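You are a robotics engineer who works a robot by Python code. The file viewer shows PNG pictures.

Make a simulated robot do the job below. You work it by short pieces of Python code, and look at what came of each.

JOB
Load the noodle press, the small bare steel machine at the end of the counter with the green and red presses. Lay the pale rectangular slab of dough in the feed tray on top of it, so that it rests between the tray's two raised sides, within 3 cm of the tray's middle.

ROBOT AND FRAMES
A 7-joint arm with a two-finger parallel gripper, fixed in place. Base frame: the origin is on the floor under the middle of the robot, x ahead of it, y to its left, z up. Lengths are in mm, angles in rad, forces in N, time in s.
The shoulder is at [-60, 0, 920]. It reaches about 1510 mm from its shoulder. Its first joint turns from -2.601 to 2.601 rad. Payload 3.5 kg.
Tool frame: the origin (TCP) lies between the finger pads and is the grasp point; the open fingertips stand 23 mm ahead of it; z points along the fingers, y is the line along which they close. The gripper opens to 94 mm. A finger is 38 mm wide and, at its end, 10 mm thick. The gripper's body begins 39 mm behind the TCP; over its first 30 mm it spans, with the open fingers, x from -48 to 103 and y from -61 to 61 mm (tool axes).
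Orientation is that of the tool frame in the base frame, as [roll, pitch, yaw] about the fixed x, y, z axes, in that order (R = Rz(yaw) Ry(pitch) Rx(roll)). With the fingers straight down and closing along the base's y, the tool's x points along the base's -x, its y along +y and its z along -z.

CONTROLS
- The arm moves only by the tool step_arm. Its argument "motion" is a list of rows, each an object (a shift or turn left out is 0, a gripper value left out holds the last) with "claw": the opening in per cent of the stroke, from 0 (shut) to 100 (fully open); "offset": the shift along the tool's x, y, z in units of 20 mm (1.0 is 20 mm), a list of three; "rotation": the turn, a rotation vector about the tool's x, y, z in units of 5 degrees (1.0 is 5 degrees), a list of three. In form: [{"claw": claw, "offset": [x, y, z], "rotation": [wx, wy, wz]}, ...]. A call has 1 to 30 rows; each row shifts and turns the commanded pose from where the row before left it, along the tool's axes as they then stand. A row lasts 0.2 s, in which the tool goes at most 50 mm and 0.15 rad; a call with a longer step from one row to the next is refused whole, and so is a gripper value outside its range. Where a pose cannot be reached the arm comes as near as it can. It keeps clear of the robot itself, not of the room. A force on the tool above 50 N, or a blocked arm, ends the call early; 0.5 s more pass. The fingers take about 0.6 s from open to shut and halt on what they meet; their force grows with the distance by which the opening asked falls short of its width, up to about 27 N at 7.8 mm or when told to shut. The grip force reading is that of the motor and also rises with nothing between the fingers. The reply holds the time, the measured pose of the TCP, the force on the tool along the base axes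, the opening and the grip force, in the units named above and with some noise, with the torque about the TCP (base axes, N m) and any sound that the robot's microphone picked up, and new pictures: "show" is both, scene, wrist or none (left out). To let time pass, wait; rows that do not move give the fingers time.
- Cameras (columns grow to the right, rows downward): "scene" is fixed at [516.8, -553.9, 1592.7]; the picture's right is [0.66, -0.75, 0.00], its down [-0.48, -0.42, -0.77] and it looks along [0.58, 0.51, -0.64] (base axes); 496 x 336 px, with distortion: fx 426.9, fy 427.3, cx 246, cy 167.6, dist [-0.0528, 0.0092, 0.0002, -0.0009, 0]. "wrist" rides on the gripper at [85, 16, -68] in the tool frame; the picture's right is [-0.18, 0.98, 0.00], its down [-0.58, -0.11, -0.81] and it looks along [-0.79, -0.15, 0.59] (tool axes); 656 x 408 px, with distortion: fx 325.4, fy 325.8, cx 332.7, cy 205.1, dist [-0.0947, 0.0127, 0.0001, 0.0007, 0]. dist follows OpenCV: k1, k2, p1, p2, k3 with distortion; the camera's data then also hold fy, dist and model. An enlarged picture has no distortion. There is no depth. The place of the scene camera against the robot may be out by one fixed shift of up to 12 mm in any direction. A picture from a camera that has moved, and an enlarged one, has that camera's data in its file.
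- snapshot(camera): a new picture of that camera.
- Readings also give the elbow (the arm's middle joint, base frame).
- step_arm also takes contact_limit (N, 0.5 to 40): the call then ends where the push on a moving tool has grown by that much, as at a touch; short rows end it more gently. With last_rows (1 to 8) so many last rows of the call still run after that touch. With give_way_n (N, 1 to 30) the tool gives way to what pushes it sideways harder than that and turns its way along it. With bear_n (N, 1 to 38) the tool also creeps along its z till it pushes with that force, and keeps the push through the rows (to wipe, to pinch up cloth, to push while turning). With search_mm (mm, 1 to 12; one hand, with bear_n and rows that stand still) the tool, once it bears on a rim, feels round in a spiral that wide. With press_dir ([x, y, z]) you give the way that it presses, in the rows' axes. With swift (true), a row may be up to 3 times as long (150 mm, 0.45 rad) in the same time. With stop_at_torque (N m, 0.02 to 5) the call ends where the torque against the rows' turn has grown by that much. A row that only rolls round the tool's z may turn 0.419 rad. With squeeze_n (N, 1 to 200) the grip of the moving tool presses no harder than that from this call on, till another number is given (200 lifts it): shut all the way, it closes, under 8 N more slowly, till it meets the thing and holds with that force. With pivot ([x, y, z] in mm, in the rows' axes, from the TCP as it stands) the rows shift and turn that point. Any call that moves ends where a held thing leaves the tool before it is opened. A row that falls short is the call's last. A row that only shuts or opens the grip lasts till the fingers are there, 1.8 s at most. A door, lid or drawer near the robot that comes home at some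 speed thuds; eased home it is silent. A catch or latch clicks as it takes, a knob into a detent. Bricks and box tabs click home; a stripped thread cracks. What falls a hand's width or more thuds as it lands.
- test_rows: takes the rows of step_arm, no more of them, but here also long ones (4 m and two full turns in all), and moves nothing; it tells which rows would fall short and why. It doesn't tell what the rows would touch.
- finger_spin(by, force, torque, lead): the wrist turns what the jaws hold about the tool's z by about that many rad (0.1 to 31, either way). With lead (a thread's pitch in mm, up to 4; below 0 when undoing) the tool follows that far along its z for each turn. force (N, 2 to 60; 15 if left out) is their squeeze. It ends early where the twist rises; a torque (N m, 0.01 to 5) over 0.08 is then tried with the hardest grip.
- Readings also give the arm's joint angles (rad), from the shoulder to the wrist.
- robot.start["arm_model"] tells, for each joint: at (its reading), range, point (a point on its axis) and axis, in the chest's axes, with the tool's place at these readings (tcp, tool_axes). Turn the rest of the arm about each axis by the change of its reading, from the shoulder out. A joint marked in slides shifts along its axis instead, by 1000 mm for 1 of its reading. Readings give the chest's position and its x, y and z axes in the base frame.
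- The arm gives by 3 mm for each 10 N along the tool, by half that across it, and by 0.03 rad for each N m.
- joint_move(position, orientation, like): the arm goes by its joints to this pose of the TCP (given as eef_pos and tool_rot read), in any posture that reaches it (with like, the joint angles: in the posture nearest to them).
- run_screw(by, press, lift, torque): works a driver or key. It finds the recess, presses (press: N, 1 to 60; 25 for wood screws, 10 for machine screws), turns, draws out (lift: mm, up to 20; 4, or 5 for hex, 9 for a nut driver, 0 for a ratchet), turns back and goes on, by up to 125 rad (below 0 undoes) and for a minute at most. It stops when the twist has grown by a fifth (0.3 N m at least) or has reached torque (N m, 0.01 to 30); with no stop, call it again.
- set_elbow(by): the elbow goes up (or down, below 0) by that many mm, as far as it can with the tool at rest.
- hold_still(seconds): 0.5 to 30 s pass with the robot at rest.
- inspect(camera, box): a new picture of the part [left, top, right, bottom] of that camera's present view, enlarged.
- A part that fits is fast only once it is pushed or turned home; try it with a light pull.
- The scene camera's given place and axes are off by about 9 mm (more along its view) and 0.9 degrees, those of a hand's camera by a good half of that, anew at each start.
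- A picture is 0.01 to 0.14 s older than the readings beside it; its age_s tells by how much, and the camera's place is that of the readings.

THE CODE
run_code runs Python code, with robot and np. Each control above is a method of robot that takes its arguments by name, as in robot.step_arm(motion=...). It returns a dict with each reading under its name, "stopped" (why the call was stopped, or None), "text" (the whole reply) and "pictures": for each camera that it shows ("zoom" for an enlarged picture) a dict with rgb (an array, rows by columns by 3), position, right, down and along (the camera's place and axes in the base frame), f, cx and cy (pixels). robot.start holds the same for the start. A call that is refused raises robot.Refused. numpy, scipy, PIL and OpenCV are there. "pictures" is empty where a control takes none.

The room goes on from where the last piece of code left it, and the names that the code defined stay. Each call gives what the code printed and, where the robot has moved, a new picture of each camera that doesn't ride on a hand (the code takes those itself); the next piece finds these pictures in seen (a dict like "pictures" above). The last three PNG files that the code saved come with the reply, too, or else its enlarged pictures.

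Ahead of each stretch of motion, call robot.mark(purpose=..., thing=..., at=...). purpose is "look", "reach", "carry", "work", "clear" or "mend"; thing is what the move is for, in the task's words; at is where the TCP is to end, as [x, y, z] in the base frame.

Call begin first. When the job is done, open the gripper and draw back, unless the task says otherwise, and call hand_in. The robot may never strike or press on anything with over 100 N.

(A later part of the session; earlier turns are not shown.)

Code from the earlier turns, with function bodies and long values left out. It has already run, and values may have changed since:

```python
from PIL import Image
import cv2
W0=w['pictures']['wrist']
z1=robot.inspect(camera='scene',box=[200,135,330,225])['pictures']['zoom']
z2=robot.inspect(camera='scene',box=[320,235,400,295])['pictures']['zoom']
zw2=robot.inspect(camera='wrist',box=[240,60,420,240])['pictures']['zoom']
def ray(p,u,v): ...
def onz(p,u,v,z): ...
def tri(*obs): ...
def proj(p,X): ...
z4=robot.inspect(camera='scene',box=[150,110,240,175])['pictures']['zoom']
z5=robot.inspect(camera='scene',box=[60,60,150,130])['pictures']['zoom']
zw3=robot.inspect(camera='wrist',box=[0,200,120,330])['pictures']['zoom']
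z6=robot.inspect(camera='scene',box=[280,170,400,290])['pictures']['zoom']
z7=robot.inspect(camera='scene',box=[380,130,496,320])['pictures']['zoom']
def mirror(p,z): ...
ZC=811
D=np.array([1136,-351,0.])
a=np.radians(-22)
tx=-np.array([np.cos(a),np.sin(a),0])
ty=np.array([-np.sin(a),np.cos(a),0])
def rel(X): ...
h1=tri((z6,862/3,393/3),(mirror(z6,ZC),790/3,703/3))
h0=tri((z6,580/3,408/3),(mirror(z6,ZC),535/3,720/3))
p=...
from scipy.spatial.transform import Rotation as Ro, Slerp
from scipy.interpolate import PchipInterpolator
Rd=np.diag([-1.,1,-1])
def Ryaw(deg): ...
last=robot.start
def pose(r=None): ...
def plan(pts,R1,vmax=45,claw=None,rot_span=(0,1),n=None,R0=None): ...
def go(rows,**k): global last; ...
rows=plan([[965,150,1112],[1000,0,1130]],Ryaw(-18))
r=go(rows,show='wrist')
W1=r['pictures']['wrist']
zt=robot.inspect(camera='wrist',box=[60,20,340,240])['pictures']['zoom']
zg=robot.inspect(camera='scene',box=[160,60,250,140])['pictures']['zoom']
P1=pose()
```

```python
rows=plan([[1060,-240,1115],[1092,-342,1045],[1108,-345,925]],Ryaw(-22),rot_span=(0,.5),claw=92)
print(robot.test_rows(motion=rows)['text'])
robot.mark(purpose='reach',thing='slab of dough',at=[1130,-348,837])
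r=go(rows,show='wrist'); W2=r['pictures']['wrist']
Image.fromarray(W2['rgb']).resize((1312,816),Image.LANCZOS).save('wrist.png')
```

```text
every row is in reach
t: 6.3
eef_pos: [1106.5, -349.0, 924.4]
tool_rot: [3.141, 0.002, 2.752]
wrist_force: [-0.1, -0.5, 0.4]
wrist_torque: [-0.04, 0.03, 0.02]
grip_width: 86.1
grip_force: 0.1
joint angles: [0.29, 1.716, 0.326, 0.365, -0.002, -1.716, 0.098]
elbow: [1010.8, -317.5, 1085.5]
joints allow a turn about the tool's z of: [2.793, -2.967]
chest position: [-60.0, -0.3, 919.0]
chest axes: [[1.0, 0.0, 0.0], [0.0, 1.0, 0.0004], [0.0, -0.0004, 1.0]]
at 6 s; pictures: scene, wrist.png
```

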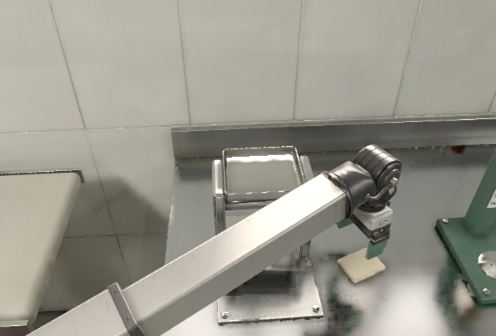

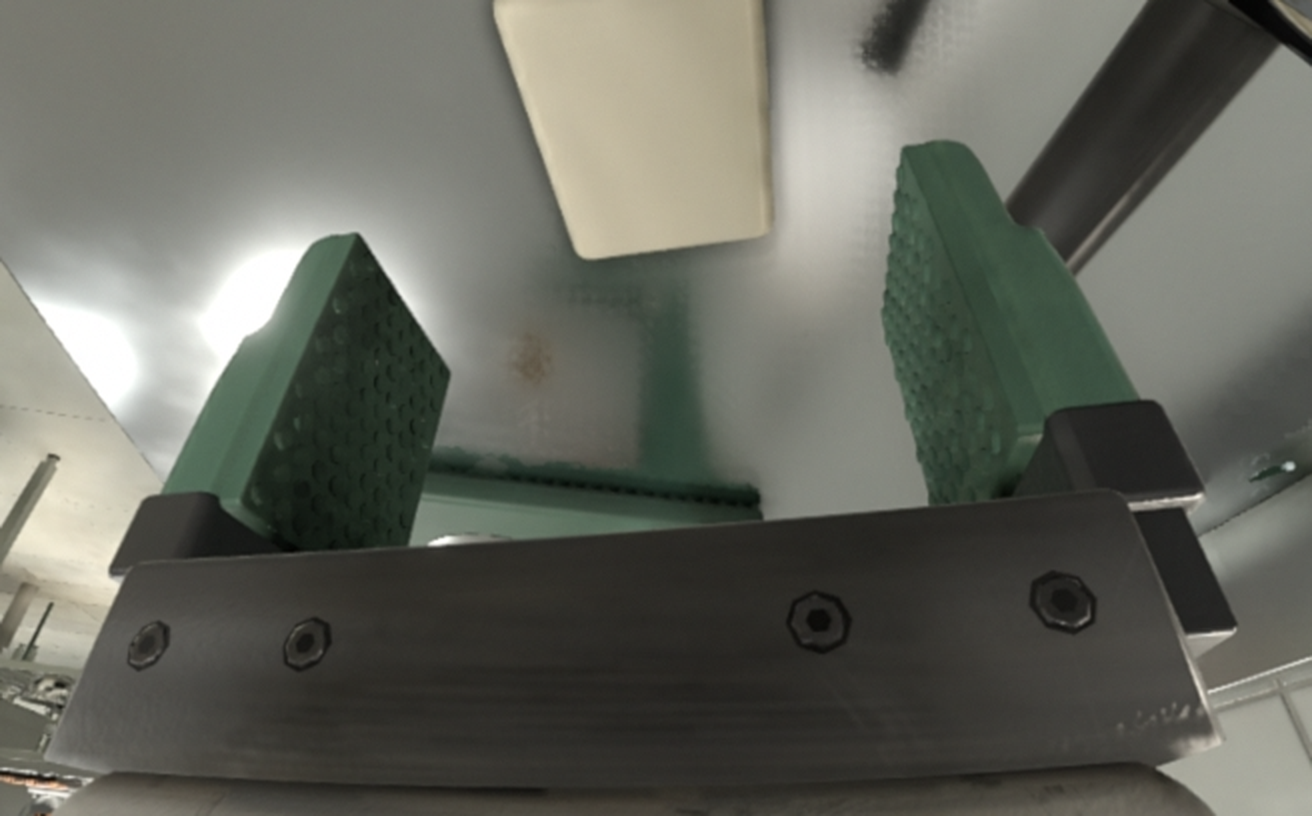

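```python
zd=robot.inspect(camera='wrist',box=[210,0,430,140])['pictures']['zoom']
Image.fromarray(zd['rgb']).resize((1312,824),Image.LANCZOS).save('z0.png')
print(tri((z2,855/3,205/3),(W2,768/2,232/2)))
print(tri((z2,1152/3,525/3),(W2,582/2,257/2)))
print(tri((z2,657/3,765/3),(W2,468/2,4/2)))
for z in (815,820,825):
    P=[onz(W2,u/2,v/2,z) for u,v in [(466,12),(575,250),(590,260),(762,236),(773,220),(764,10)]]
    p0,R0=pose()
    print(z,np.round([(R0.T@(q-p0))[:2] for q in P],1).tolist())
# check wrist camera against finger tips
p0,R0=pose()
for t in [(19,-43,23),(-19,-43,23),(19,43,23),(-19,43,23)]:
    print(t,2*proj(W2,p0+R0@np.array(t)))
print('crank',[np.round(R0.T@(onz(W2,u/2,v/2,879)-p0)) for u,v in [(1215,10),(1040,235)]])
```

```text
(array([1158.5, -343.6,  843.4]), [7.6, 7.6])
(array([1138.5, -398.6,  840.1]), [7.9, 7.9])
(array([1059.6, -369.2,  849.5]), [4.9, 4.9])
815 [[28.1, -47.9], [-54.8, -42.6], [-60.2, -38.7], [-60.6, 22.5], [-54.5, 26.6], [13.7, 28.4]]
820 [[29.8, -46.2], [-50.9, -41.0], [-56.1, -37.2], [-56.5, 22.3], [-50.5, 26.3], [15.7, 28.1]]
825 [[31.4, -44.4], [-46.9, -39.4], [-52.0, -35.6], [-52.4, 22.1], [-46.6, 26.0], [17.7, 27.8]]
(19, -43, 23) [417.25283495 249.1988033 ]
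(-19, -43, 23) [495.46288651 377.32083041]
(19, 43, 23) [900.07045944 174.60035674]
(-19, 43, 23) [883.27026883 330.44270848]
crank [array([ 29., 102.,  45.]), array([-18.,  83.,  45.])]
at 6 s; pictures: z0.png
```

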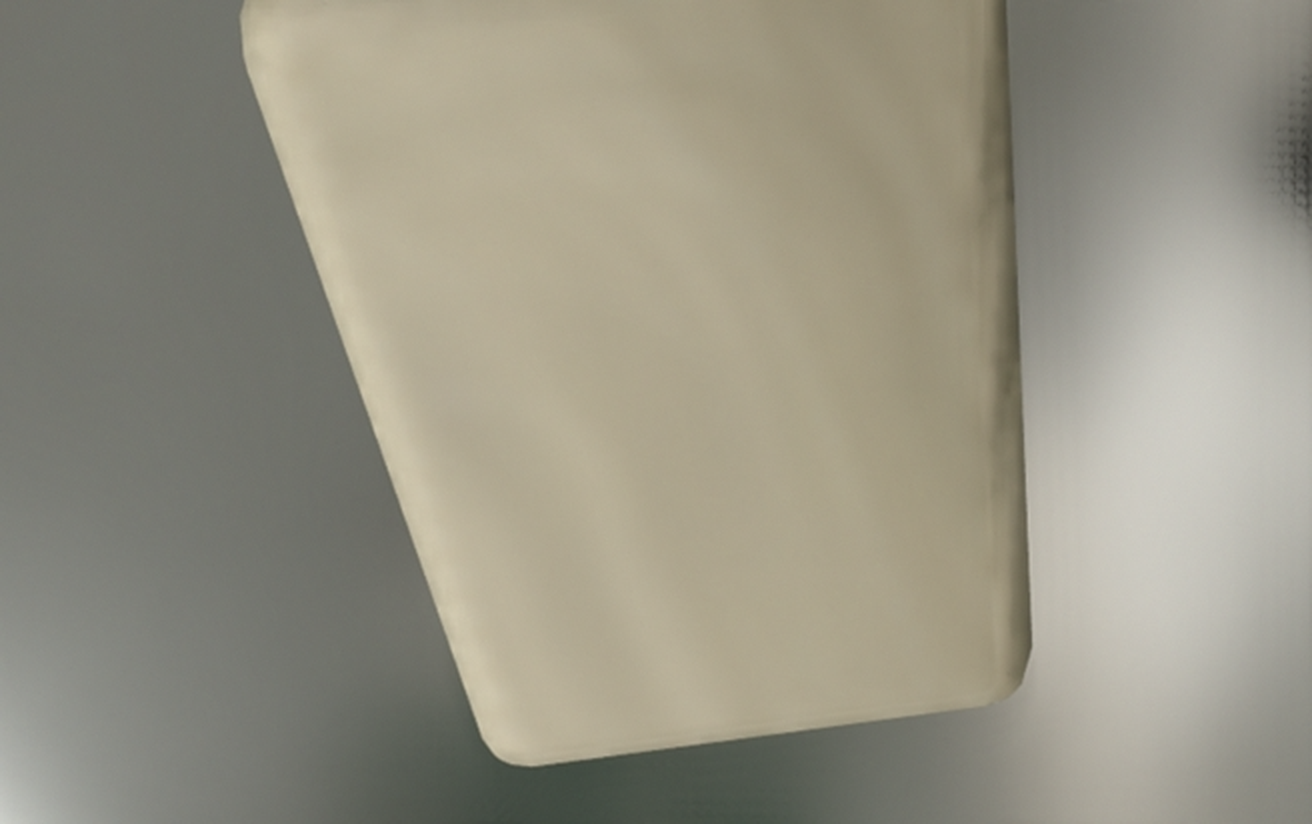

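```python
P2=pose(); P0=pose(robot.start)
for W,(p,R) in zip((W0,W1,W2),(P0,P1,P2)):
    print((R.T@(W['position']-p)).round(1),(R.T@W['along']).round(4),(R.T@W['right']).round(4))
for i in range(4):
    q=robot.snapshot(camera='wrist'); print(q.get('eef_pos'),q.get('tool_rot'),q['pictures']['wrist']['position'])
zg2=robot.inspect(camera='scene',box=[325,205,405,290])['pictures']['zoom']
Image.fromarray(zg2['rgb']).resize((1488,993),Image.LANCZOS).save('z0.png')
zf1=robot.inspect(camera='wrist',box=[60,100,260,290])['pictures']['zoom']
zf2=robot.inspect(camera='wrist',box=[420,55,620,260])['pictures']['zoom']
Image.fromarray(zf1['rgb']).resize((1312,824),Image.LANCZOS).save('z1.png')
Image.fromarray(zf2['rgb']).resize((1312,824),Image.LANCZOS).save('z2.png')
```

```text
[ 85.8  13.7 -70.7] [-0.7928 -0.1504  0.5905] [-1.867e-01  9.824e-01 -6.000e-04]
[ 85.7  14.5 -69.9] [-0.794  -0.1488  0.5894] [-0.1834  0.9831  0.0012]
[ 86.4  16.3 -70.6] [-0.7915 -0.1482  0.593 ] [-0.1829  0.9831  0.0016]
None None [1032.6 -301.1  994.8]
None None [1032.6 -301.1  994.8]
None None [1032.6 -301.1  994.8]
None None [1032.6 -301.1  994.8]
at 6 s; pictures: z0.png, z1.png, z2.png
```

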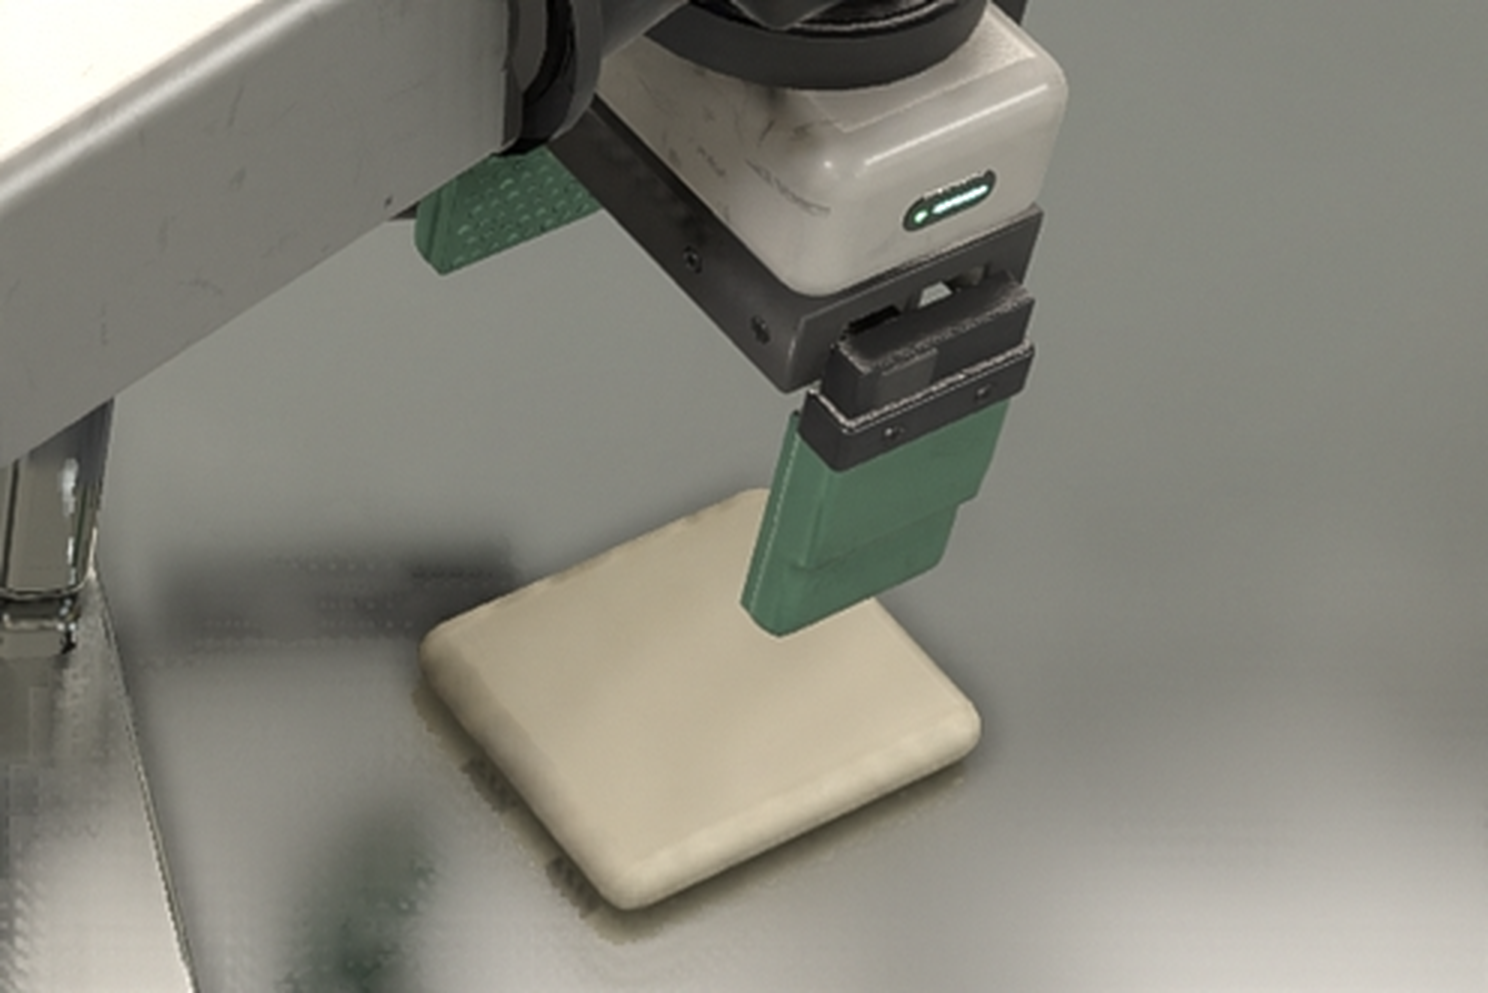

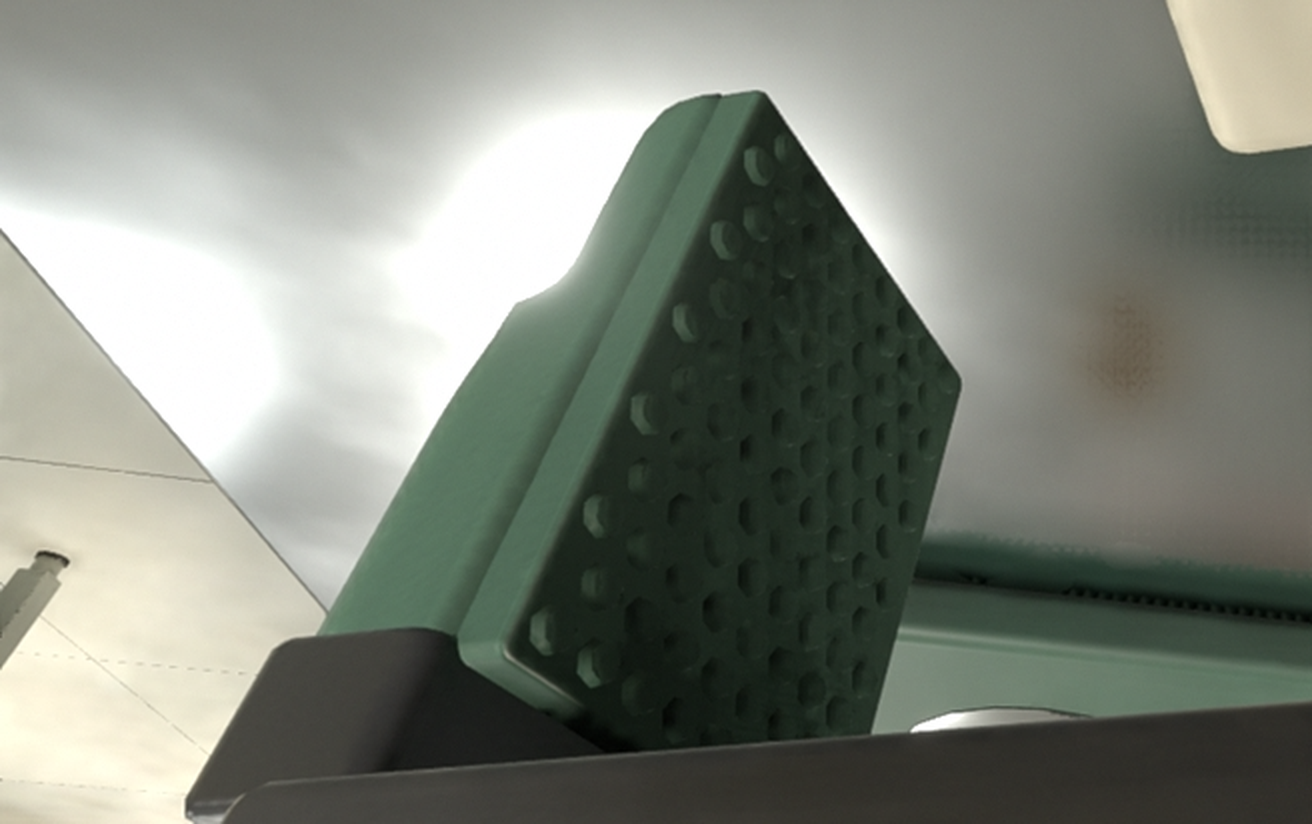

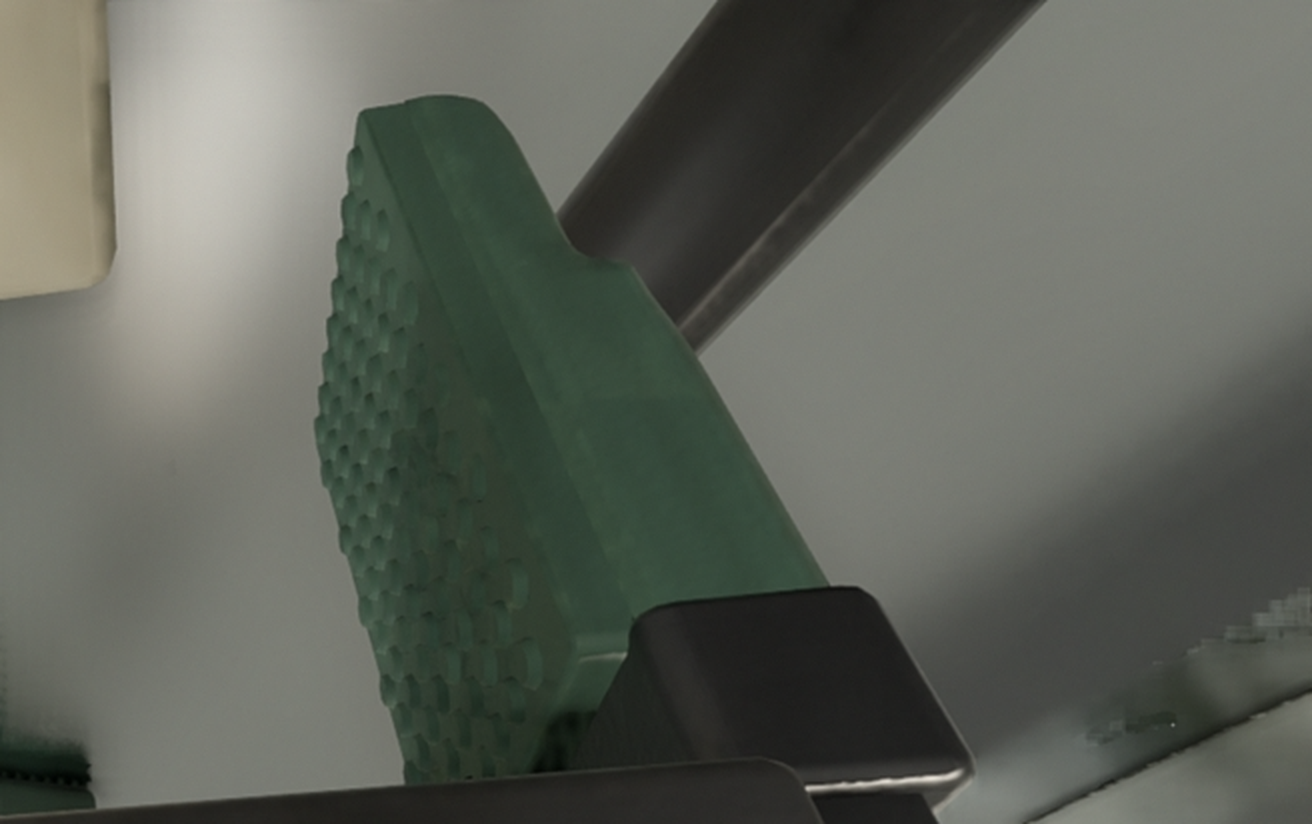

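```python
from scipy.optimize import least_squares
def px(u,v,k): return ((u+.5)/k-.5,(v+.5)/k-.5)
def Rc(p): return np.array([p['right'],p['down'],p['along']]).T
Ws=[W0,W1,W2];Ps=[P0,P1,P2]
cm=np.mean([R.T@(W['position']-p) for W,(p,R) in zip(Ws,Ps)],0)
Rm=Ro.from_matrix([R.T@Rc(W) for W,(p,R) in zip(Ws,Ps)]).mean().as_matrix()
def toolof(W):
    R=Ro.from_matrix(Rc(W)@Rm.T).as_matrix(); return W['position']-R@cm,R
T=[toolof(W) for W in Ws]; GW=[93.9,93.9,86.1]
def fix(p,x):
    q=dict(p)
    if abs(p['position'][2]-1592.7)<1:
        q['position']=p['position']+x[0:3]; M=Ro.from_rotvec(x[3:6]).as_matrix()@Rc(p)
    else:
        _,R=toolof(p); q['position']=p['position']+R@x[6:9]; M=Ro.from_rotvec(R@x[9:12]).as_matrix()@Rc(p)
    q['right'],q['down'],q['along']=M.T
    return q
fobs=[(zf1,2,(1,-1,1),px(766,90,2),1.5),(zf1,2,(-1,-1,1),px(962,380,2),1.5),(zf1,2,(1,-1,-1),px(503,655,2),3),
(zf2,2,(1,1,1),px(360,110,2),1.5),(zf2,2,(-1,1,1),px(322,440,2),5),(zf2,2,(1,1,-1),px(577,662,2),3),
(zg2,2,(1,1,1),px(443,275,3),1.5),(zg2,2,(1,-1,1),px(741,603,3),1.5),(zg2,2,(1,-1,-1),px(793,412,3),2),
(zg,1,(1,1,1),px(322,429,2),2),(zg,1,(1,-1,1),px(489,612,2),3),(z5,0,(1,1,1),(159,222),2),(z5,0,(-1,1,1),(219,196),2)]
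tobs=[[(W2,2,px(149,645,2)),(zg2,2,px(760,329,3)),(zg,1,px(421,348,2))],[(W2,2,px(307,643,2)),(zg2,2,px(691,260,3)),(zg,1,px(387,314,2))],
[(W2,2,px(819,621,2)),(zg,1,px(309,238,2))],[(W2,2,px(1063,601,2)),(zg,1,px(278,206,2))]]
wobs={'bs_top':[(z4,128,109),(zw2,360,263)],'bs_bot':[(z4,146,245),(zw2,355,135)],'tile':[(z4,226,76),(zw2,327,341)],
'BL':[(z1,*px(288,167,3)),(zt,*px(1105,326,2)),(zw3,62,188)],'BR':[(z1,*px(1068,131,3)),(zt,*px(972,773,2)),(zw3,122,331)],
'FL':[(z1,*px(312,640,3)),(zt,*px(213,95,2))],
'gbolt':[(z7,*px(790,313,2)),(zt,*px(795,808,2)),(zw3,227,185)],
'd1':[(z2,*px(855,208,3)),(zd,*px(1018,686,2))],'d2':[(z2,*px(1153,528,3)),(zd,*px(500,760,2))],'d3':[(z2,*px(657,770,3)),(zd,*px(246,8,2))]}
X0=[tri(*o)[0] for o in wobs.values()]
x0=np.r_[np.zeros(12),19,0.5,23,-23,np.ravel([[22,-45,-48],[22,-25,-48],[22,25,-48],[22,45,-48]]),np.ravel(X0)]
def res(x,verbose=False):
    r=list(x[0:3]/9)+list(x[3:6]/0.01)+list(x[6:9]/4)+list(x[9:12]/0.007)+[(x[12]-19)/1,(x[13]-.5)/.7,(x[14]-23)/.7,(x[15]+23)/8]
    for p,i,(a,b,c),uv,sg in fobs:
        X=T[i][0]+T[i][1]@np.array([a*x[12],b*(GW[i]/2+x[13]),x[14] if c>0 else x[15]])
        e=(proj(fix(p,x),X)-uv); r+=list(e/sg)
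        if verbose: print('f',i,(a,b,c),e.round(1))
    for j,o in enumerate(tobs):
        for p,i,uv in o:
            e=proj(fix(p,x),T[i][0]+T[i][1]@x[16+3*j:19+3*j])-uv; r+=list(e/1.5)
            if verbose: print('s',j,e.round(1))
    for j,(k,o) in enumerate(wobs.items()):
        X=x[28+3*j:31+3*j]
        es=[proj(fix(p,x),X)-(u,v) for p,u,v in o]
        for e in es: r+=list(e/(3 if k[0]=='d' else 1.5))
        if verbose: print(k,X.round(1),np.round(es,1).tolist())
    return np.array(r)
sol=least_squares(res,x0,x_scale='jac',loss='soft_l1');XC=sol.x
print(XC[:3].round(1),np.degrees(XC[3:6]).round(2),XC[6:9].round(1),np.degrees(XC[9:12]).round(2),XC[12:28].round(1),sol.cost)
_=res(XC,True)
sd=np.sqrt(np.diag(np.linalg.inv(sol.jac.T@sol.jac)));print(sd[28:].reshape(-1,3).round(1))
```

```text
[-24.8  -6.9   2.7] [ 0.14 -0.01 -0.76] [-10.3   4.5   6.1] [ 0.15  0.4  -0.23] [ 18.5   0.9  23.  -28.9  26.7 -39.3 -48.4  26.7 -21.4 -48.3  26.4  21.9
 -48.1  26.5  39.7 -48.2] 19.52024531354349
f 2 (1, -1, 1) [-0.5  0.8]
f 2 (-1, -1, 1) [ 1.5 -0.6]
f 2 (1, -1, -1) [-0.1  2.3]
f 2 (1, 1, 1) [ 0.  -0.1]
f 2 (-1, 1, 1) [-1.5 -0.4]
f 2 (1, 1, -1) [-0.9 -2.5]
f 2 (1, 1, 1) [-0.7  0.1]
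f 2 (1, -1, 1) [0.1 0.4]
f 2 (1, -1, -1) [ 0.6 -0.8]
f 1 (1, 1, 1) [-0.3  0.2]
f 1 (1, -1, 1) [ 0.2 -0.9]
f 0 (1, 1, 1) [-0.2  0.5]
f 0 (-1, 1, 1) [-0.1 -0.7]
s 0 [0.1 0.3]
s 0 [-0.1  0.6]
s 0 [-0.3  0.2]
s 1 [0.1 0.2]
s 1 [0.1 0.2]
s 1 [-0.3  0.4]
s 2 [-0.1 -0.1]
s 2 [ 0.  -0.6]
s 3 [0. 0.]
s 3 [0.  0.1]
bs_top [1120.3  266.6  898.3] [[0.0, -0.1], [-0.0, -0.1]]
bs_bot [1119.4  265.5  802. ] [[0.4, -0.8], [-0.1, -0.8]]
tile [1172.3  240.5  905. ] [[-0.2, 1.0], [0.2, 0.9]]
BL [1037.7  -23.4 1021.1] [[0.7, -1.1], [3.7, 1.4], [-1.0, -5.5]]
BR [1147.8 -137.6 1022. ] [[-0.9, 0.6], [-4.0, 0.3], [0.8, 0.6]]
FL [ 936.1 -124.  1021.3] [[0.4, -0.3], [-0.0, -0.2]]
gbolt [1365.3 -459.6  827.4] [[-0.2, 0.6], [-1.9, -1.6], [0.6, 1.5]]
d1 [1179.6 -346.9  809. ] [[0.6, -0.7], [-0.1, -0.5]]
d2 [1153.  -406.7  811.4] [[0.6, -0.6], [-0.1, -0.5]]
d3 [1074.9 -373.8  808.1] [[0.6, -0.2], [0.0, -0.3]]
[[1.6 1.2 1.8]
 [1.8 1.5 2.4]
 [1.7 1.3 2. ]
 [1.1 1.2 1.5]
 [1.7 1.3 1.7]
 [0.7 0.8 1.2]
 [4.  2.1 3.8]
 [2.7 0.9 3.5]
 [1.5 1.1 2.3]
 [0.8 0.8 2. ]]
at 6 s; pictures: none, as the robot has not moved
```

```python
F=lambda p: fix(p,XC)
def outline(p,thr=20):
    a=p['rgb'].astype(float); m=((a[...,0]-a[...,2])>thr)&(a[...,0]>135)
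    m=cv2.morphologyEx(m.astype(np.uint8),cv2.MORPH_OPEN,np.ones((3,3)))
    c=max(cv2.findContours(m,cv2.RETR_EXTERNAL,cv2.CHAIN_APPROX_NONE)[0],key=cv2.contourArea)[:,0]
    return c[c[:,1]>2][::5].astype(float)
gi=np.arange(600)+.5; ph=np.arccos(1-2*gi/600); th=np.pi*(1+5**.5)*gi
SP=np.c_[np.cos(th)*np.sin(ph),np.sin(th)*np.sin(ph),np.cos(ph)]
from scipy.spatial import ConvexHull
def model(x):
    cx,cy,cz,yaw,a,b,h,r=x
    Q=np.sign(SP)*[a-r,b-r,h-r]+r*SP
    return Q@Ro.from_euler('z',yaw,degrees=True).as_matrix().T+[cx,cy,cz]
def projn(p,X):
    d=(X-p['position'])@Rc(p); return d[:,:2]/d[:,2:]*p['f']+[p['cx'],p['cy']]
def fitd(views,x0):
    def rr(x):
        M=model(x);o=[]
        for p,c in views:
            E=ConvexHull(projn(p,M)).equations; o+=list((c@E[:,:2].T+E[:,2]).max(1)+.5)
        return np.r_[o,(x[7]-4.5)*2]
    return least_squares(rr,x0,loss='soft_l1')
views=[(F(z2),outline(z2)),(F(zd),outline(zd,16))]
sd_=fitd(views,[1127,-360,807,-23,45,33,6,4.5]);print(sd_.x.round(1),np.std(sd_.fun))
for i,(p,c) in enumerate(views):
    im=p['rgb'].copy();u=projn(p,model(sd_.x));cv2.polylines(im,[u[ConvexHull(u).vertices].round().astype(np.int32)],True,(255,0,0),1)
    for q in c: im[int(q[1]),int(q[0])]=(0,0,255)
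    Image.fromarray(im).resize((im.shape[1]*2,im.shape[0]*2)).save(f'z{i}.png')
D=np.r_[sd_.x[:2],0];a=np.radians(sd_.x[3]);tx=-np.array([np.cos(a),np.sin(a),0]); ty=np.array([-np.sin(a),np.cos(a),0]);ZC=801
h1=tri((F(z6),862/3,393/3),(mirror(F(z6),ZC),790/3,703/3)); print(h1,rel(h1[0]))
for zc in (795,800,805,810):
    print(zc,tri((F(z6),862/3,393/3),(mirror(F(z6),zc),790/3,703/3),(mirror(F(W2),zc),880/2,64/2)))
print(rel(onz(F(z6),482/3,708/3,809)))
```

```text
[1126.2 -360.5  807.8  -23.    42.3   32.5    6.2    0. ] 1.4793990088666211
(array([1187.5, -297.7,  870.1]), [0.1, 0.1]) [-32.  82.  69.]
795 (array([1192.1, -295. ,  865.1]), [1.0, 1.0, 1.9])
800 (array([1188.3, -296.1,  869.4]), [1.4, 1.2, 2.6])
805 (array([1184.5, -297.2,  873.6]), [1.8, 1.8, 3.4])
810 (array([1180.6, -298.3,  877.9]), [2.3, 2.5, 4.4])
[95. 73.  8.]
at 6 s; pictures: z0.png, z1.png
```

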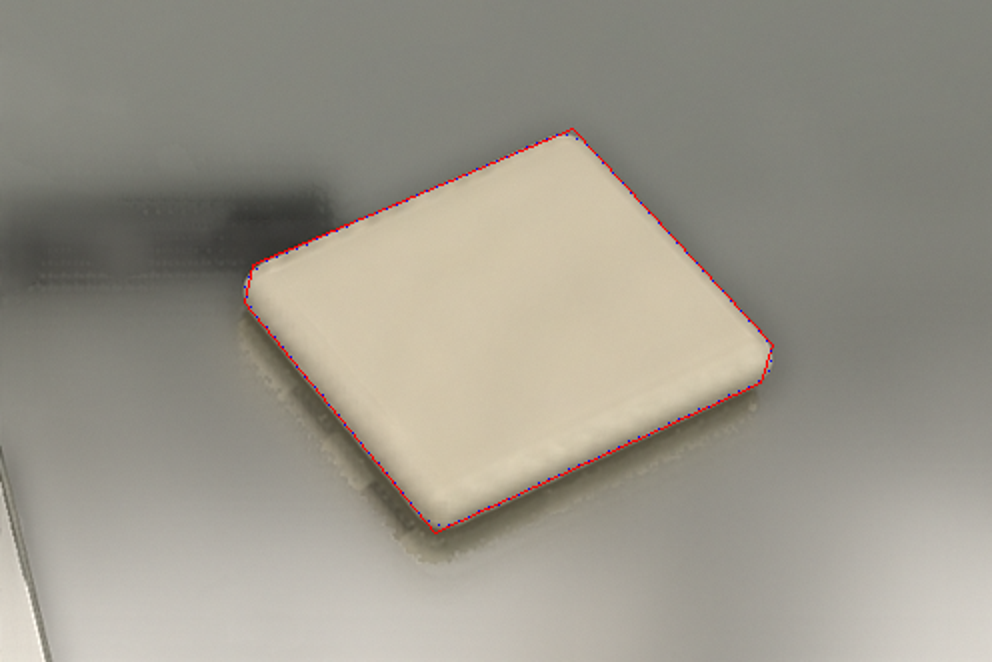

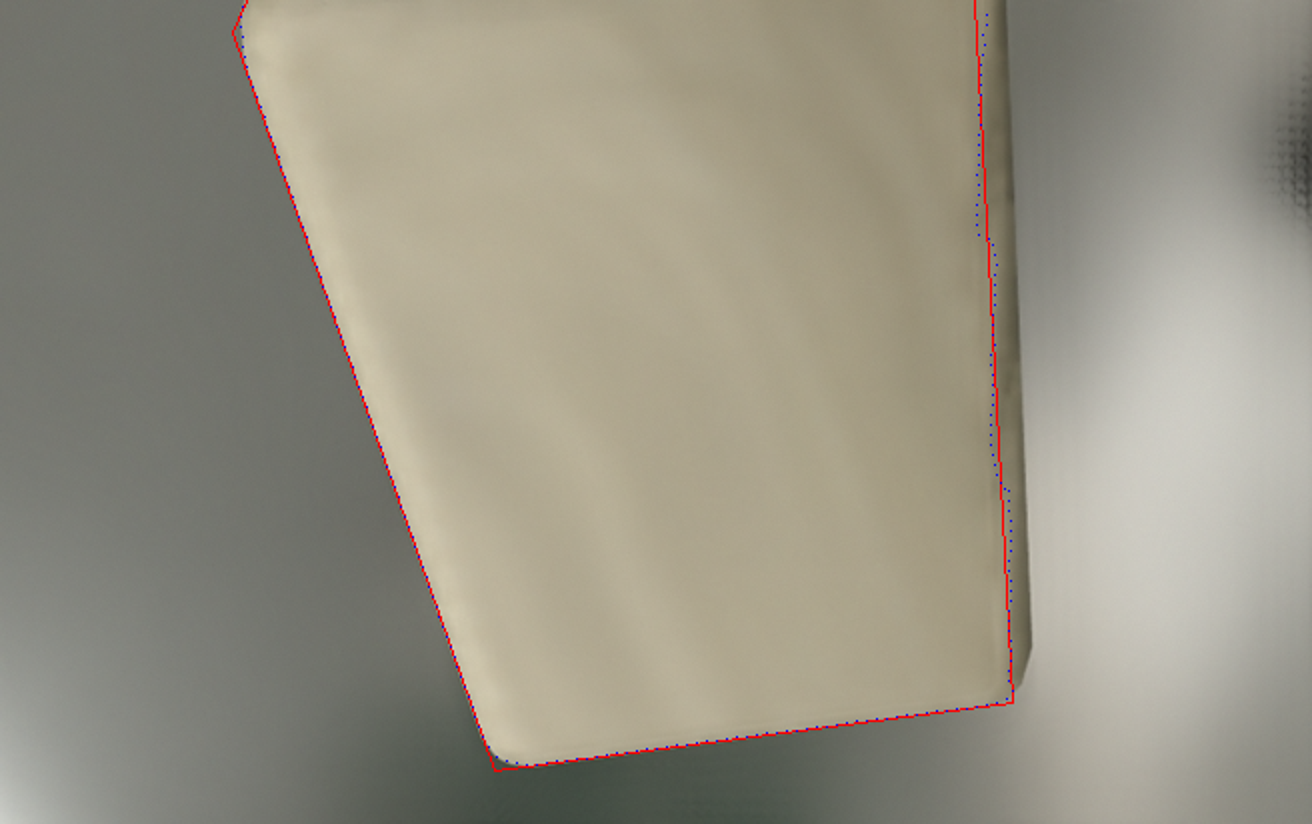

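```python
c=outline(zd,16); c=c[c[:,0]<480]
e=np.array([px(1007+(1031-1007)*t,10+635*t,2) for t in np.linspace(0,1,50)]+[px(1022,683,2),px(1005,700,2)])
views=[(F(z2),outline(z2)),(F(zd),np.r_[c,e])]
sd_=fitd(views,[1127,-360,807,-23,45,33,7,4.5]);print(sd_.x.round(1),np.std(sd_.fun))
print(T[2][0],P2[0])
```

```text
[1127.2 -360.3  806.9  -23.1   45.    34.9    6.6    6.2] 0.42776213810905866
[1106.5444503  -347.35761421  924.34707475] [1106.5 -349.   924.4]
at 6 s; pictures: none, as the robot has not moved
```

```python
last=dict(last); last['eef_pos']=T[2][0]
robot.mark(purpose='reach',thing='slab of dough',at=[1127,-360,826])
r=go(plan([[1124,-359,875],[1127.2,-360.3,836]],Ryaw(-23.1),claw=96,n=6,rot_span=(0,.6)))
r=go([{'offset':[0,0,(pose()[0][2]-826)/40]}]*2,contact_limit=4,show='wrist')
W3=r['pictures']['wrist'];print(toolof(W3)[0])
Image.fromarray(W3['rgb']).resize((1312,816),Image.LANCZOS).save('wrist.png')
q=robot.inspect(camera='scene',box=[315,215,405,305])['pictures']['zoom']
Image.fromarray(q['rgb']).resize((992,662),Image.LANCZOS).save('z0.png')
```

```text
t: 7.9
eef_pos: [1126.6, -362.3, 837.3]
tool_rot: [-3.14, -0.002, 2.745]
wrist_force: [-0.1, -0.9, -0.5]
wrist_torque: [0.0, 0.01, 0.0]
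grip_width: 90.2
grip_force: 0.1
joint angles: [0.295, 1.642, 0.333, 0.372, -0.002, -1.644, 0.101]
elbow: [1030.7, -333.2, 1005.6]
joints allow a turn about the tool's z of: [2.793, -2.967]
chest position: [-60.0, -0.2, 919.0]
chest axes: [[1.0, 0.0, 0.0], [0.0, 1.0, 0.0004], [0.0, -0.0004, 1.0]]
t: 9.0
eef_pos: [1127.3, -361.9, 835.7]
tool_rot: [-3.14, -0.002, 2.745]
wrist_force: [0.0, -0.3, 0.5]
wrist_torque: [-0.01, -0.03, 0.04]
grip_width: 90.2
grip_force: 0.0
joint angles: [0.295, 1.642, 0.333, 0.372, -0.002, -1.644, 0.101]
elbow: [1032.0, -333.2, 1003.3]
joints allow a turn about the tool's z of: [2.793, -2.967]
chest position: [-60.0, -0.3, 919.0]
chest axes: [[1.0, 0.0, 0.0], [0.0, 1.0, 0.0004], [0.0, -0.0004, 1.0]]
stopped in row 2: the force on the tool changed by as much as was asked; the commanded pose now lies on the row's line, as far along as the tool got
[1128.11061436 -362.61535998  835.09041977]
at 9 s; pictures: scene, wrist.png, z0.png
```

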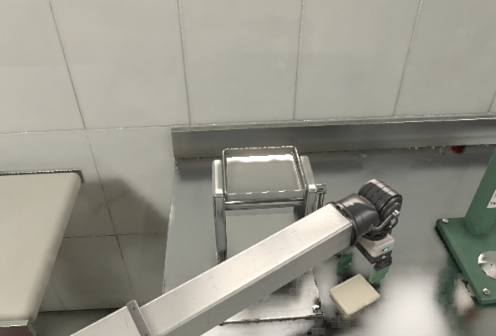

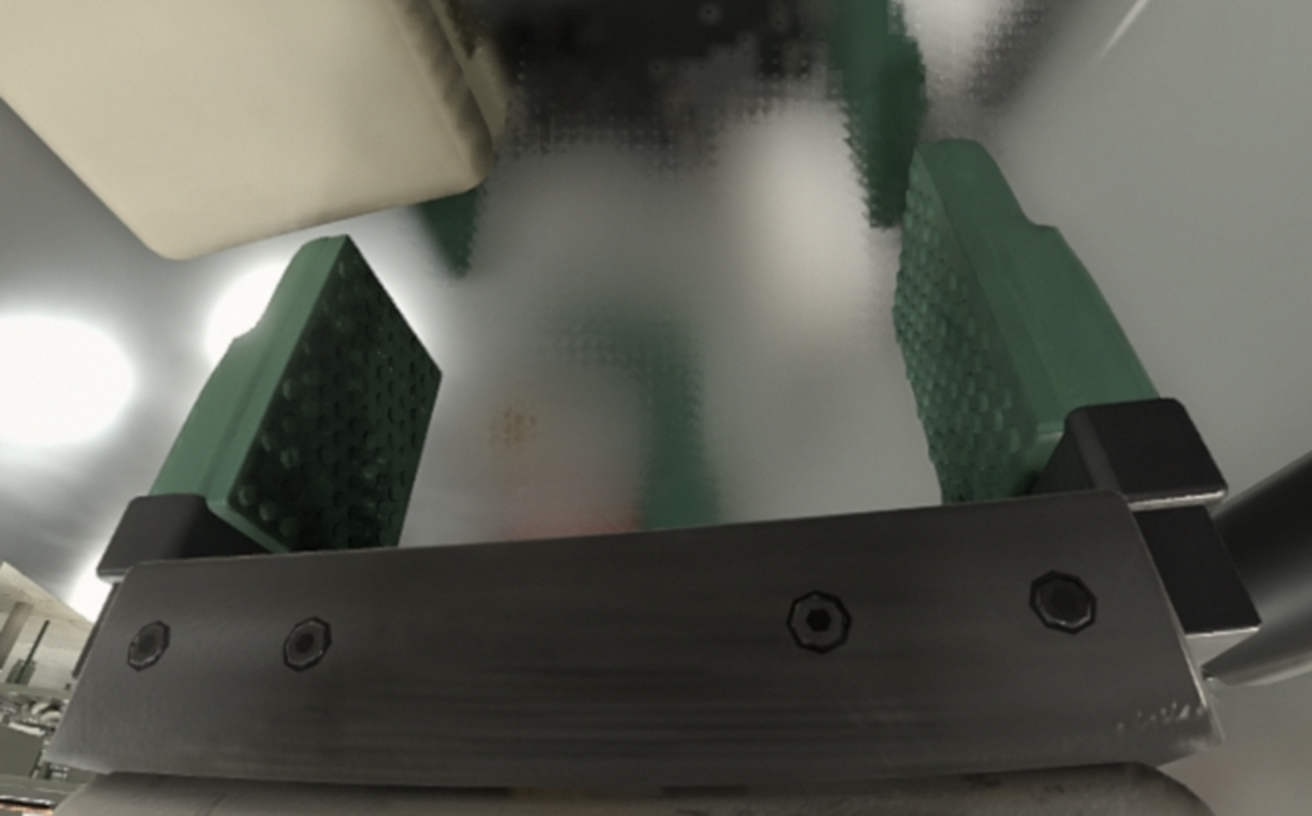

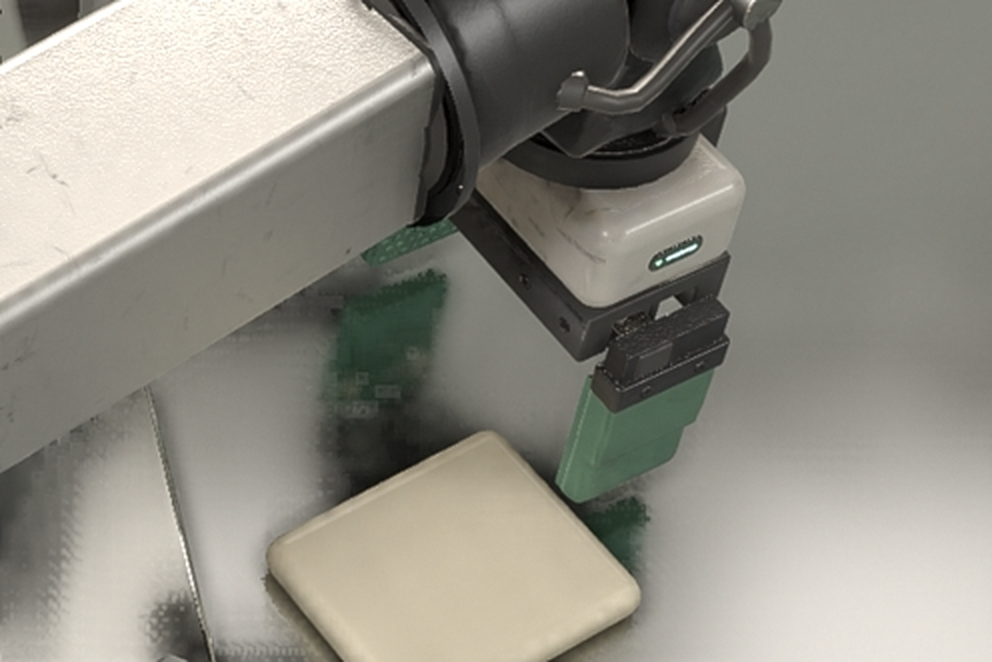

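```python
za=robot.inspect(camera='scene',box=[315,262,400,325])['pictures']['zoom']
Image.fromarray(za['rgb']).resize((992,662),Image.LANCZOS).save('z0.png')
zb=robot.inspect(camera='wrist',box=[0,0,270,150])['pictures']['zoom']
Image.fromarray(zb['rgb']).resize((1312,824),Image.LANCZOS).save('z1.png')
S3=robot.snapshot(camera='scene')['pictures']['scene']
Image.fromarray(S3['rgb']).resize((1488,1008),Image.LANCZOS).save('z2.png')
DS=sd_.x.copy()
def fitpose(views,x0,z=None):
    def full(x): return np.r_[x[0],x[1],x[3] if z is None else z,x[2],DS[4:]]
    def rr(x):
        M=model(full(x));o=[]
        for p,c in views:
            E=ConvexHull(projn(p,M)).equations; o+=list((c@E[:,:2].T+E[:,2]).max(1)+.5)
        return np.array(o)
    s=least_squares(rr,x0,loss='cauchy'); return full(s.x)[:4].round(1),np.median(np.abs(s.fun))
print(fitpose([(F(za),outline(za))],[1055,-385,-25],z=DS[2]))
```

```text
(array([1047.4, -387.8,  806.9,  -20.2]), np.float64(0.4710154575041088))
at 9 s; pictures: z0.png, z1.png, z2.png
```

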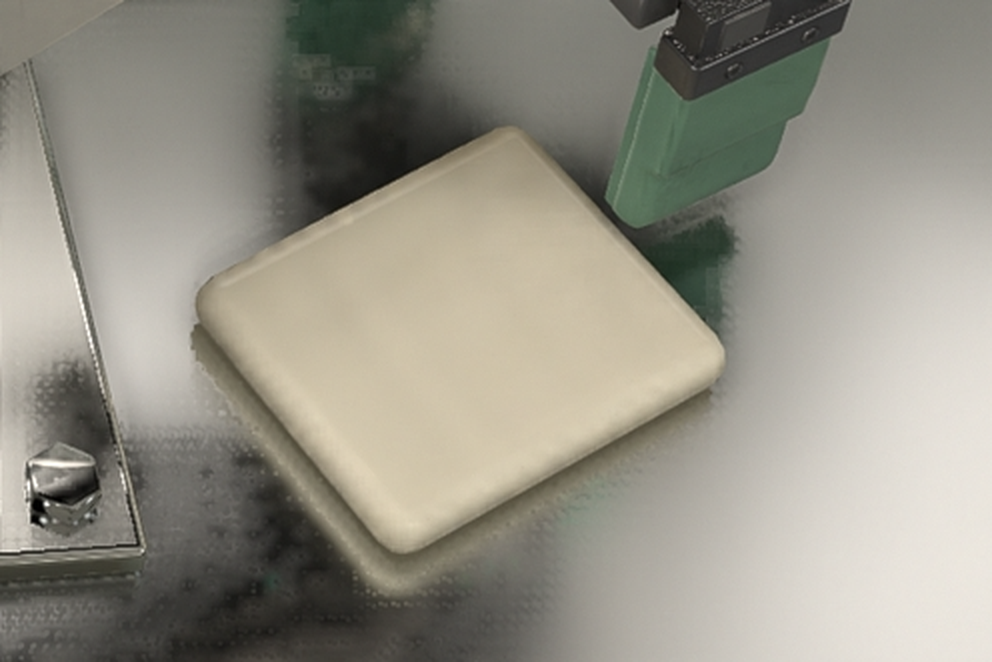

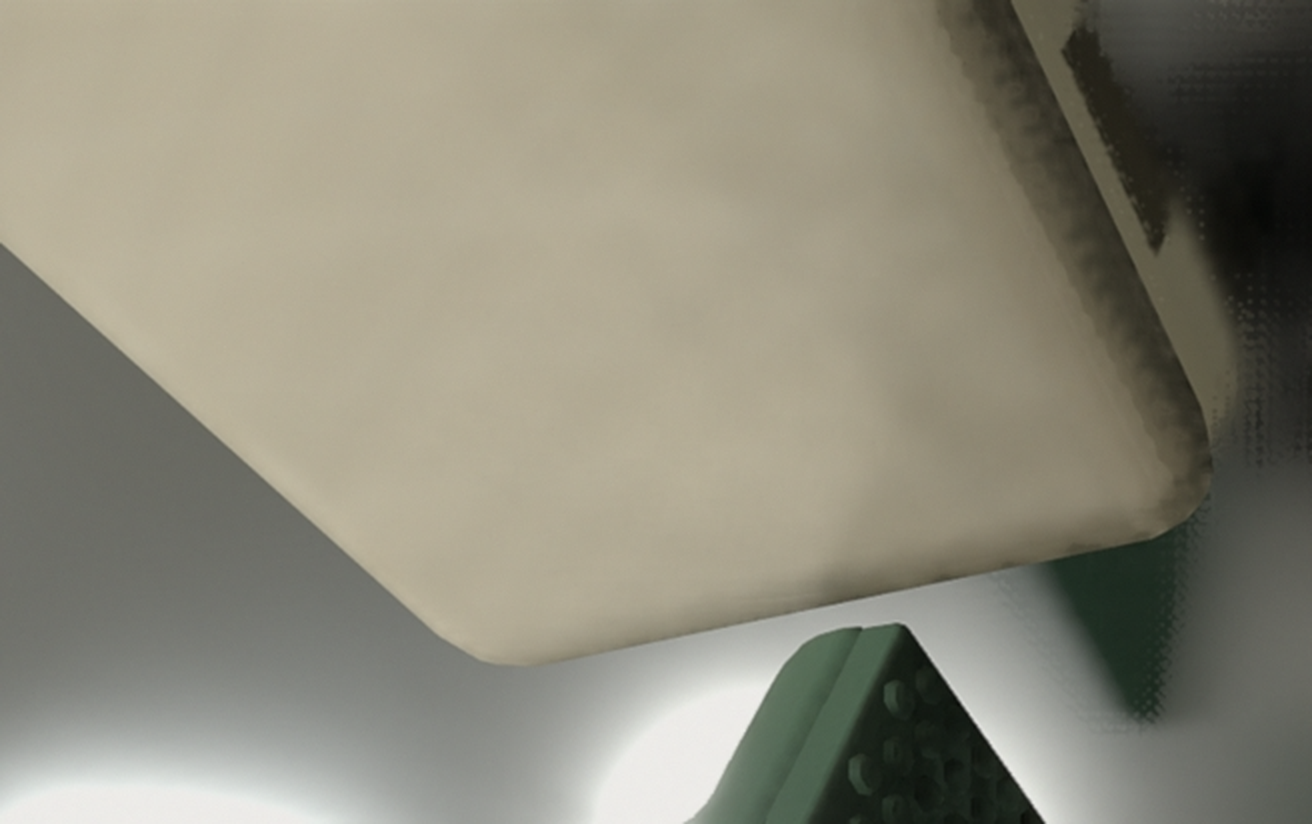

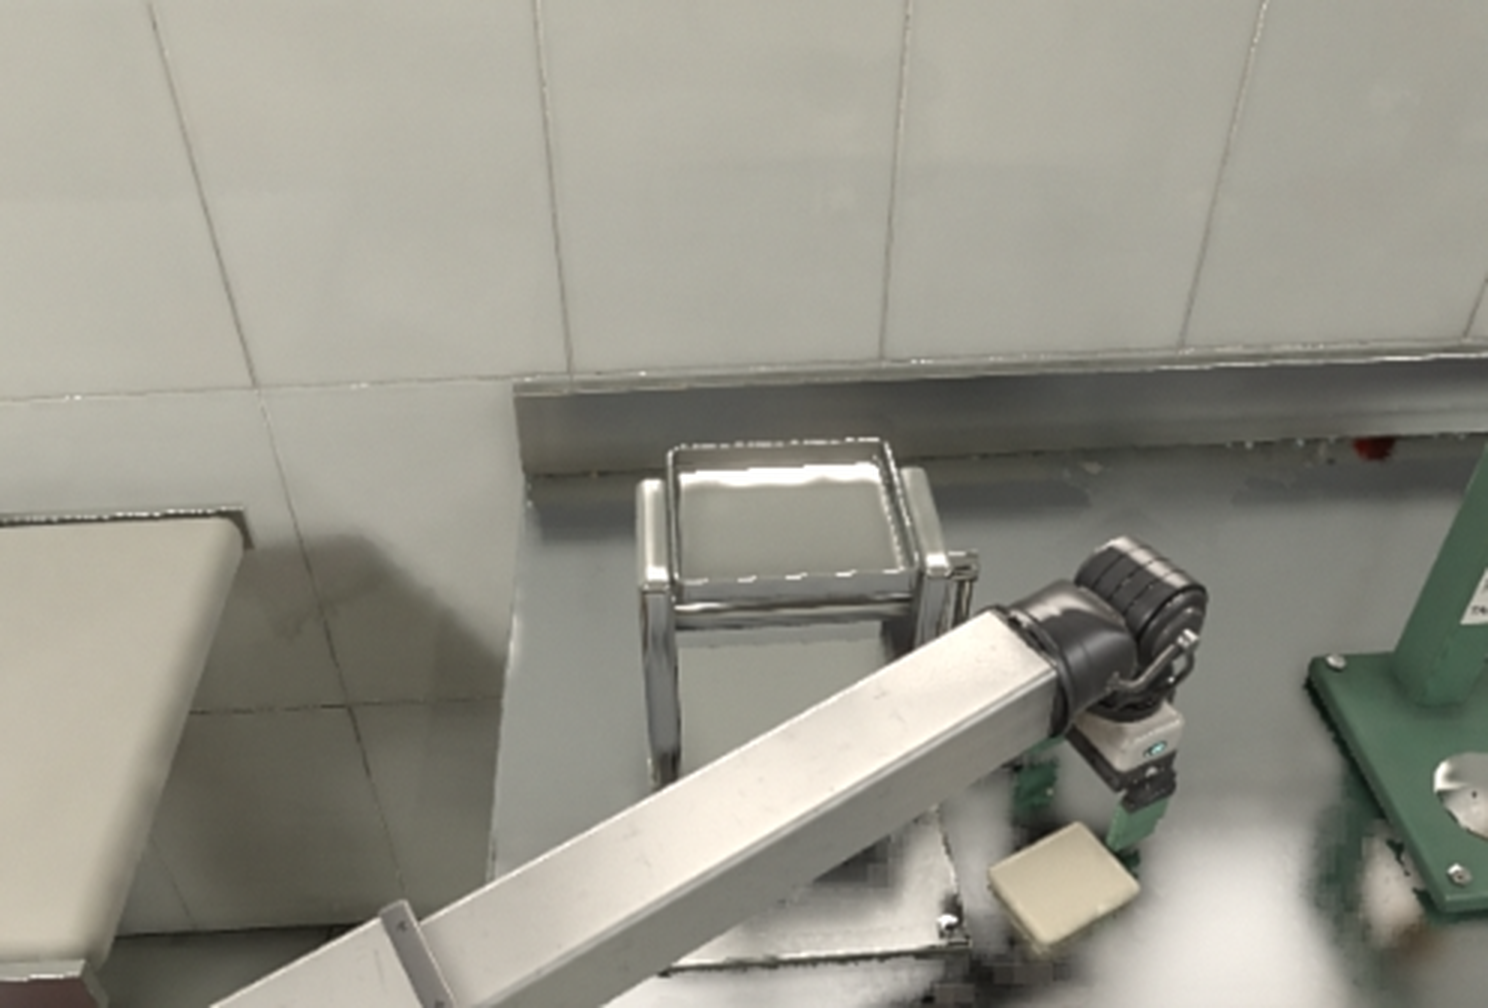

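```python
def seg(a,b,n): return [px(a[0]+(b[0]-a[0])*t,a[1]+(b[1]-a[1])*t,2) for t in np.linspace(0,1,n)]
cb=np.array(seg((5,247),(435,630),30)+seg((545,664),(1150,539),30)+seg((1015,5),(1198,398),30))
print(fitpose([(F(za),outline(za)),(F(zb),cb)],[1047,-387,-20,807]))
print(fitpose([(F(zb),cb)],[1047,-387,-20],z=DS[2]))
T3=toolof(W3)
for sg in (-1,1):
    X=T3[0]+T3[1]@np.array([-18.5,sg*46,23]); print(X,proj(F(W3),X)*2)
    for zc in (797,800,803,806,809):
        Xm=X.copy();Xm[2]=2*zc-X[2]; print(sg,zc,(proj(F(W3),Xm)*2).round(),(proj(F(zb),Xm)*2).round())
D=np.array([1047.4,-387.8,0]);a=np.radians(-20.2);tx=-np.array([np.cos(a),np.sin(a),0]); ty=np.array([-np.sin(a),np.cos(a),0])
print([rel(onz(F(za),u/2,v/2,808)) for u,v in [(145,548),(85,300),(30,65)]], rel(T3[0]))
```

```text
(array([1048.2, -387.9,  806.3,  -20.5]), np.float64(0.32509369161829227))
(array([1047.9, -387.5,  806.9,  -20.4]), np.float64(0.2815610954822034))
[1127.31372376 -412.1994135   812.11137275] [443.6865521  372.50028383]
-1 797 [471. 276.] [1167.  715.]
-1 800 [466. 293.] [1158.  750.]
-1 803 [461. 311.] [1147.  788.]
-1 806 [455. 330.] [1136.  827.]
-1 809 [450. 350.] [1125.  868.]
[1162.93879628 -327.37698252  812.01436078] [894.05168949 318.22447077]
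1 797 [865. 220.] [1980.  599.]
1 800 [870. 238.] [1990.  635.]
1 803 [876. 256.] [2001.  674.]
1 806 [882. 276.] [2013.  714.]
1 809 [888. 296.] [2025.  756.]
[array([88., -9.,  7.]), array([64., 43.,  7.]), array([39., 98.,  7.])] [-67.  52.  34.]
at 9 s; pictures: none, as the robot has not moved
```

```python
last=dict(last); last['eef_pos']=(T3[0]+pose()[0])/2; last['tool_rot']=Ro.from_matrix(T3[1]).as_euler('xyz')
robot.mark(purpose='mend',thing='slab of dough',at=[1048,-388,825])
p=pose()[0]
r=go(plan([[p[0],p[1],855],[1090,-376,868],[1049,-387.5,860],[1048,-387.7,844]],Ryaw(-20.4),n=8,rot_span=(.15,.8)),show='wrist')
W4=r['pictures']['wrist'];T4=toolof(W4);print(T4[0])
Image.fromarray(W4['rgb']).resize((1312,816),Image.LANCZOS).save('wrist.png')
q=robot.inspect(camera='scene',box=[315,250,405,330])['pictures']['zoom']
Image.fromarray(q['rgb']).resize((992,662),Image.LANCZOS).save('z0.png')
```

```text
t: 11.0
eef_pos: [1047.5, -387.4, 845.6]
tool_rot: [3.14, -0.001, 2.78]
wrist_force: [-0.9, -1.0, 0.1]
wrist_torque: [-0.01, 0.0, 0.0]
grip_width: 90.2
grip_force: 0.1
joint angles: [0.335, 1.655, 0.3, 0.337, 0.002, -1.655, 0.026]
elbow: [953.7, -354.5, 1010.6]
joints allow a turn about the tool's z of: [2.967, -2.967]
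chest position: [-60.0, -0.3, 919.0]
chest axes: [[1.0, -0.0001, 0.0], [0.0001, 1.0, 0.0004], [0.0, -0.0004, 1.0]]
[1048.27725303 -387.25051364  843.39981524]
at 11 s; pictures: scene, wrist.png, z0.png
```

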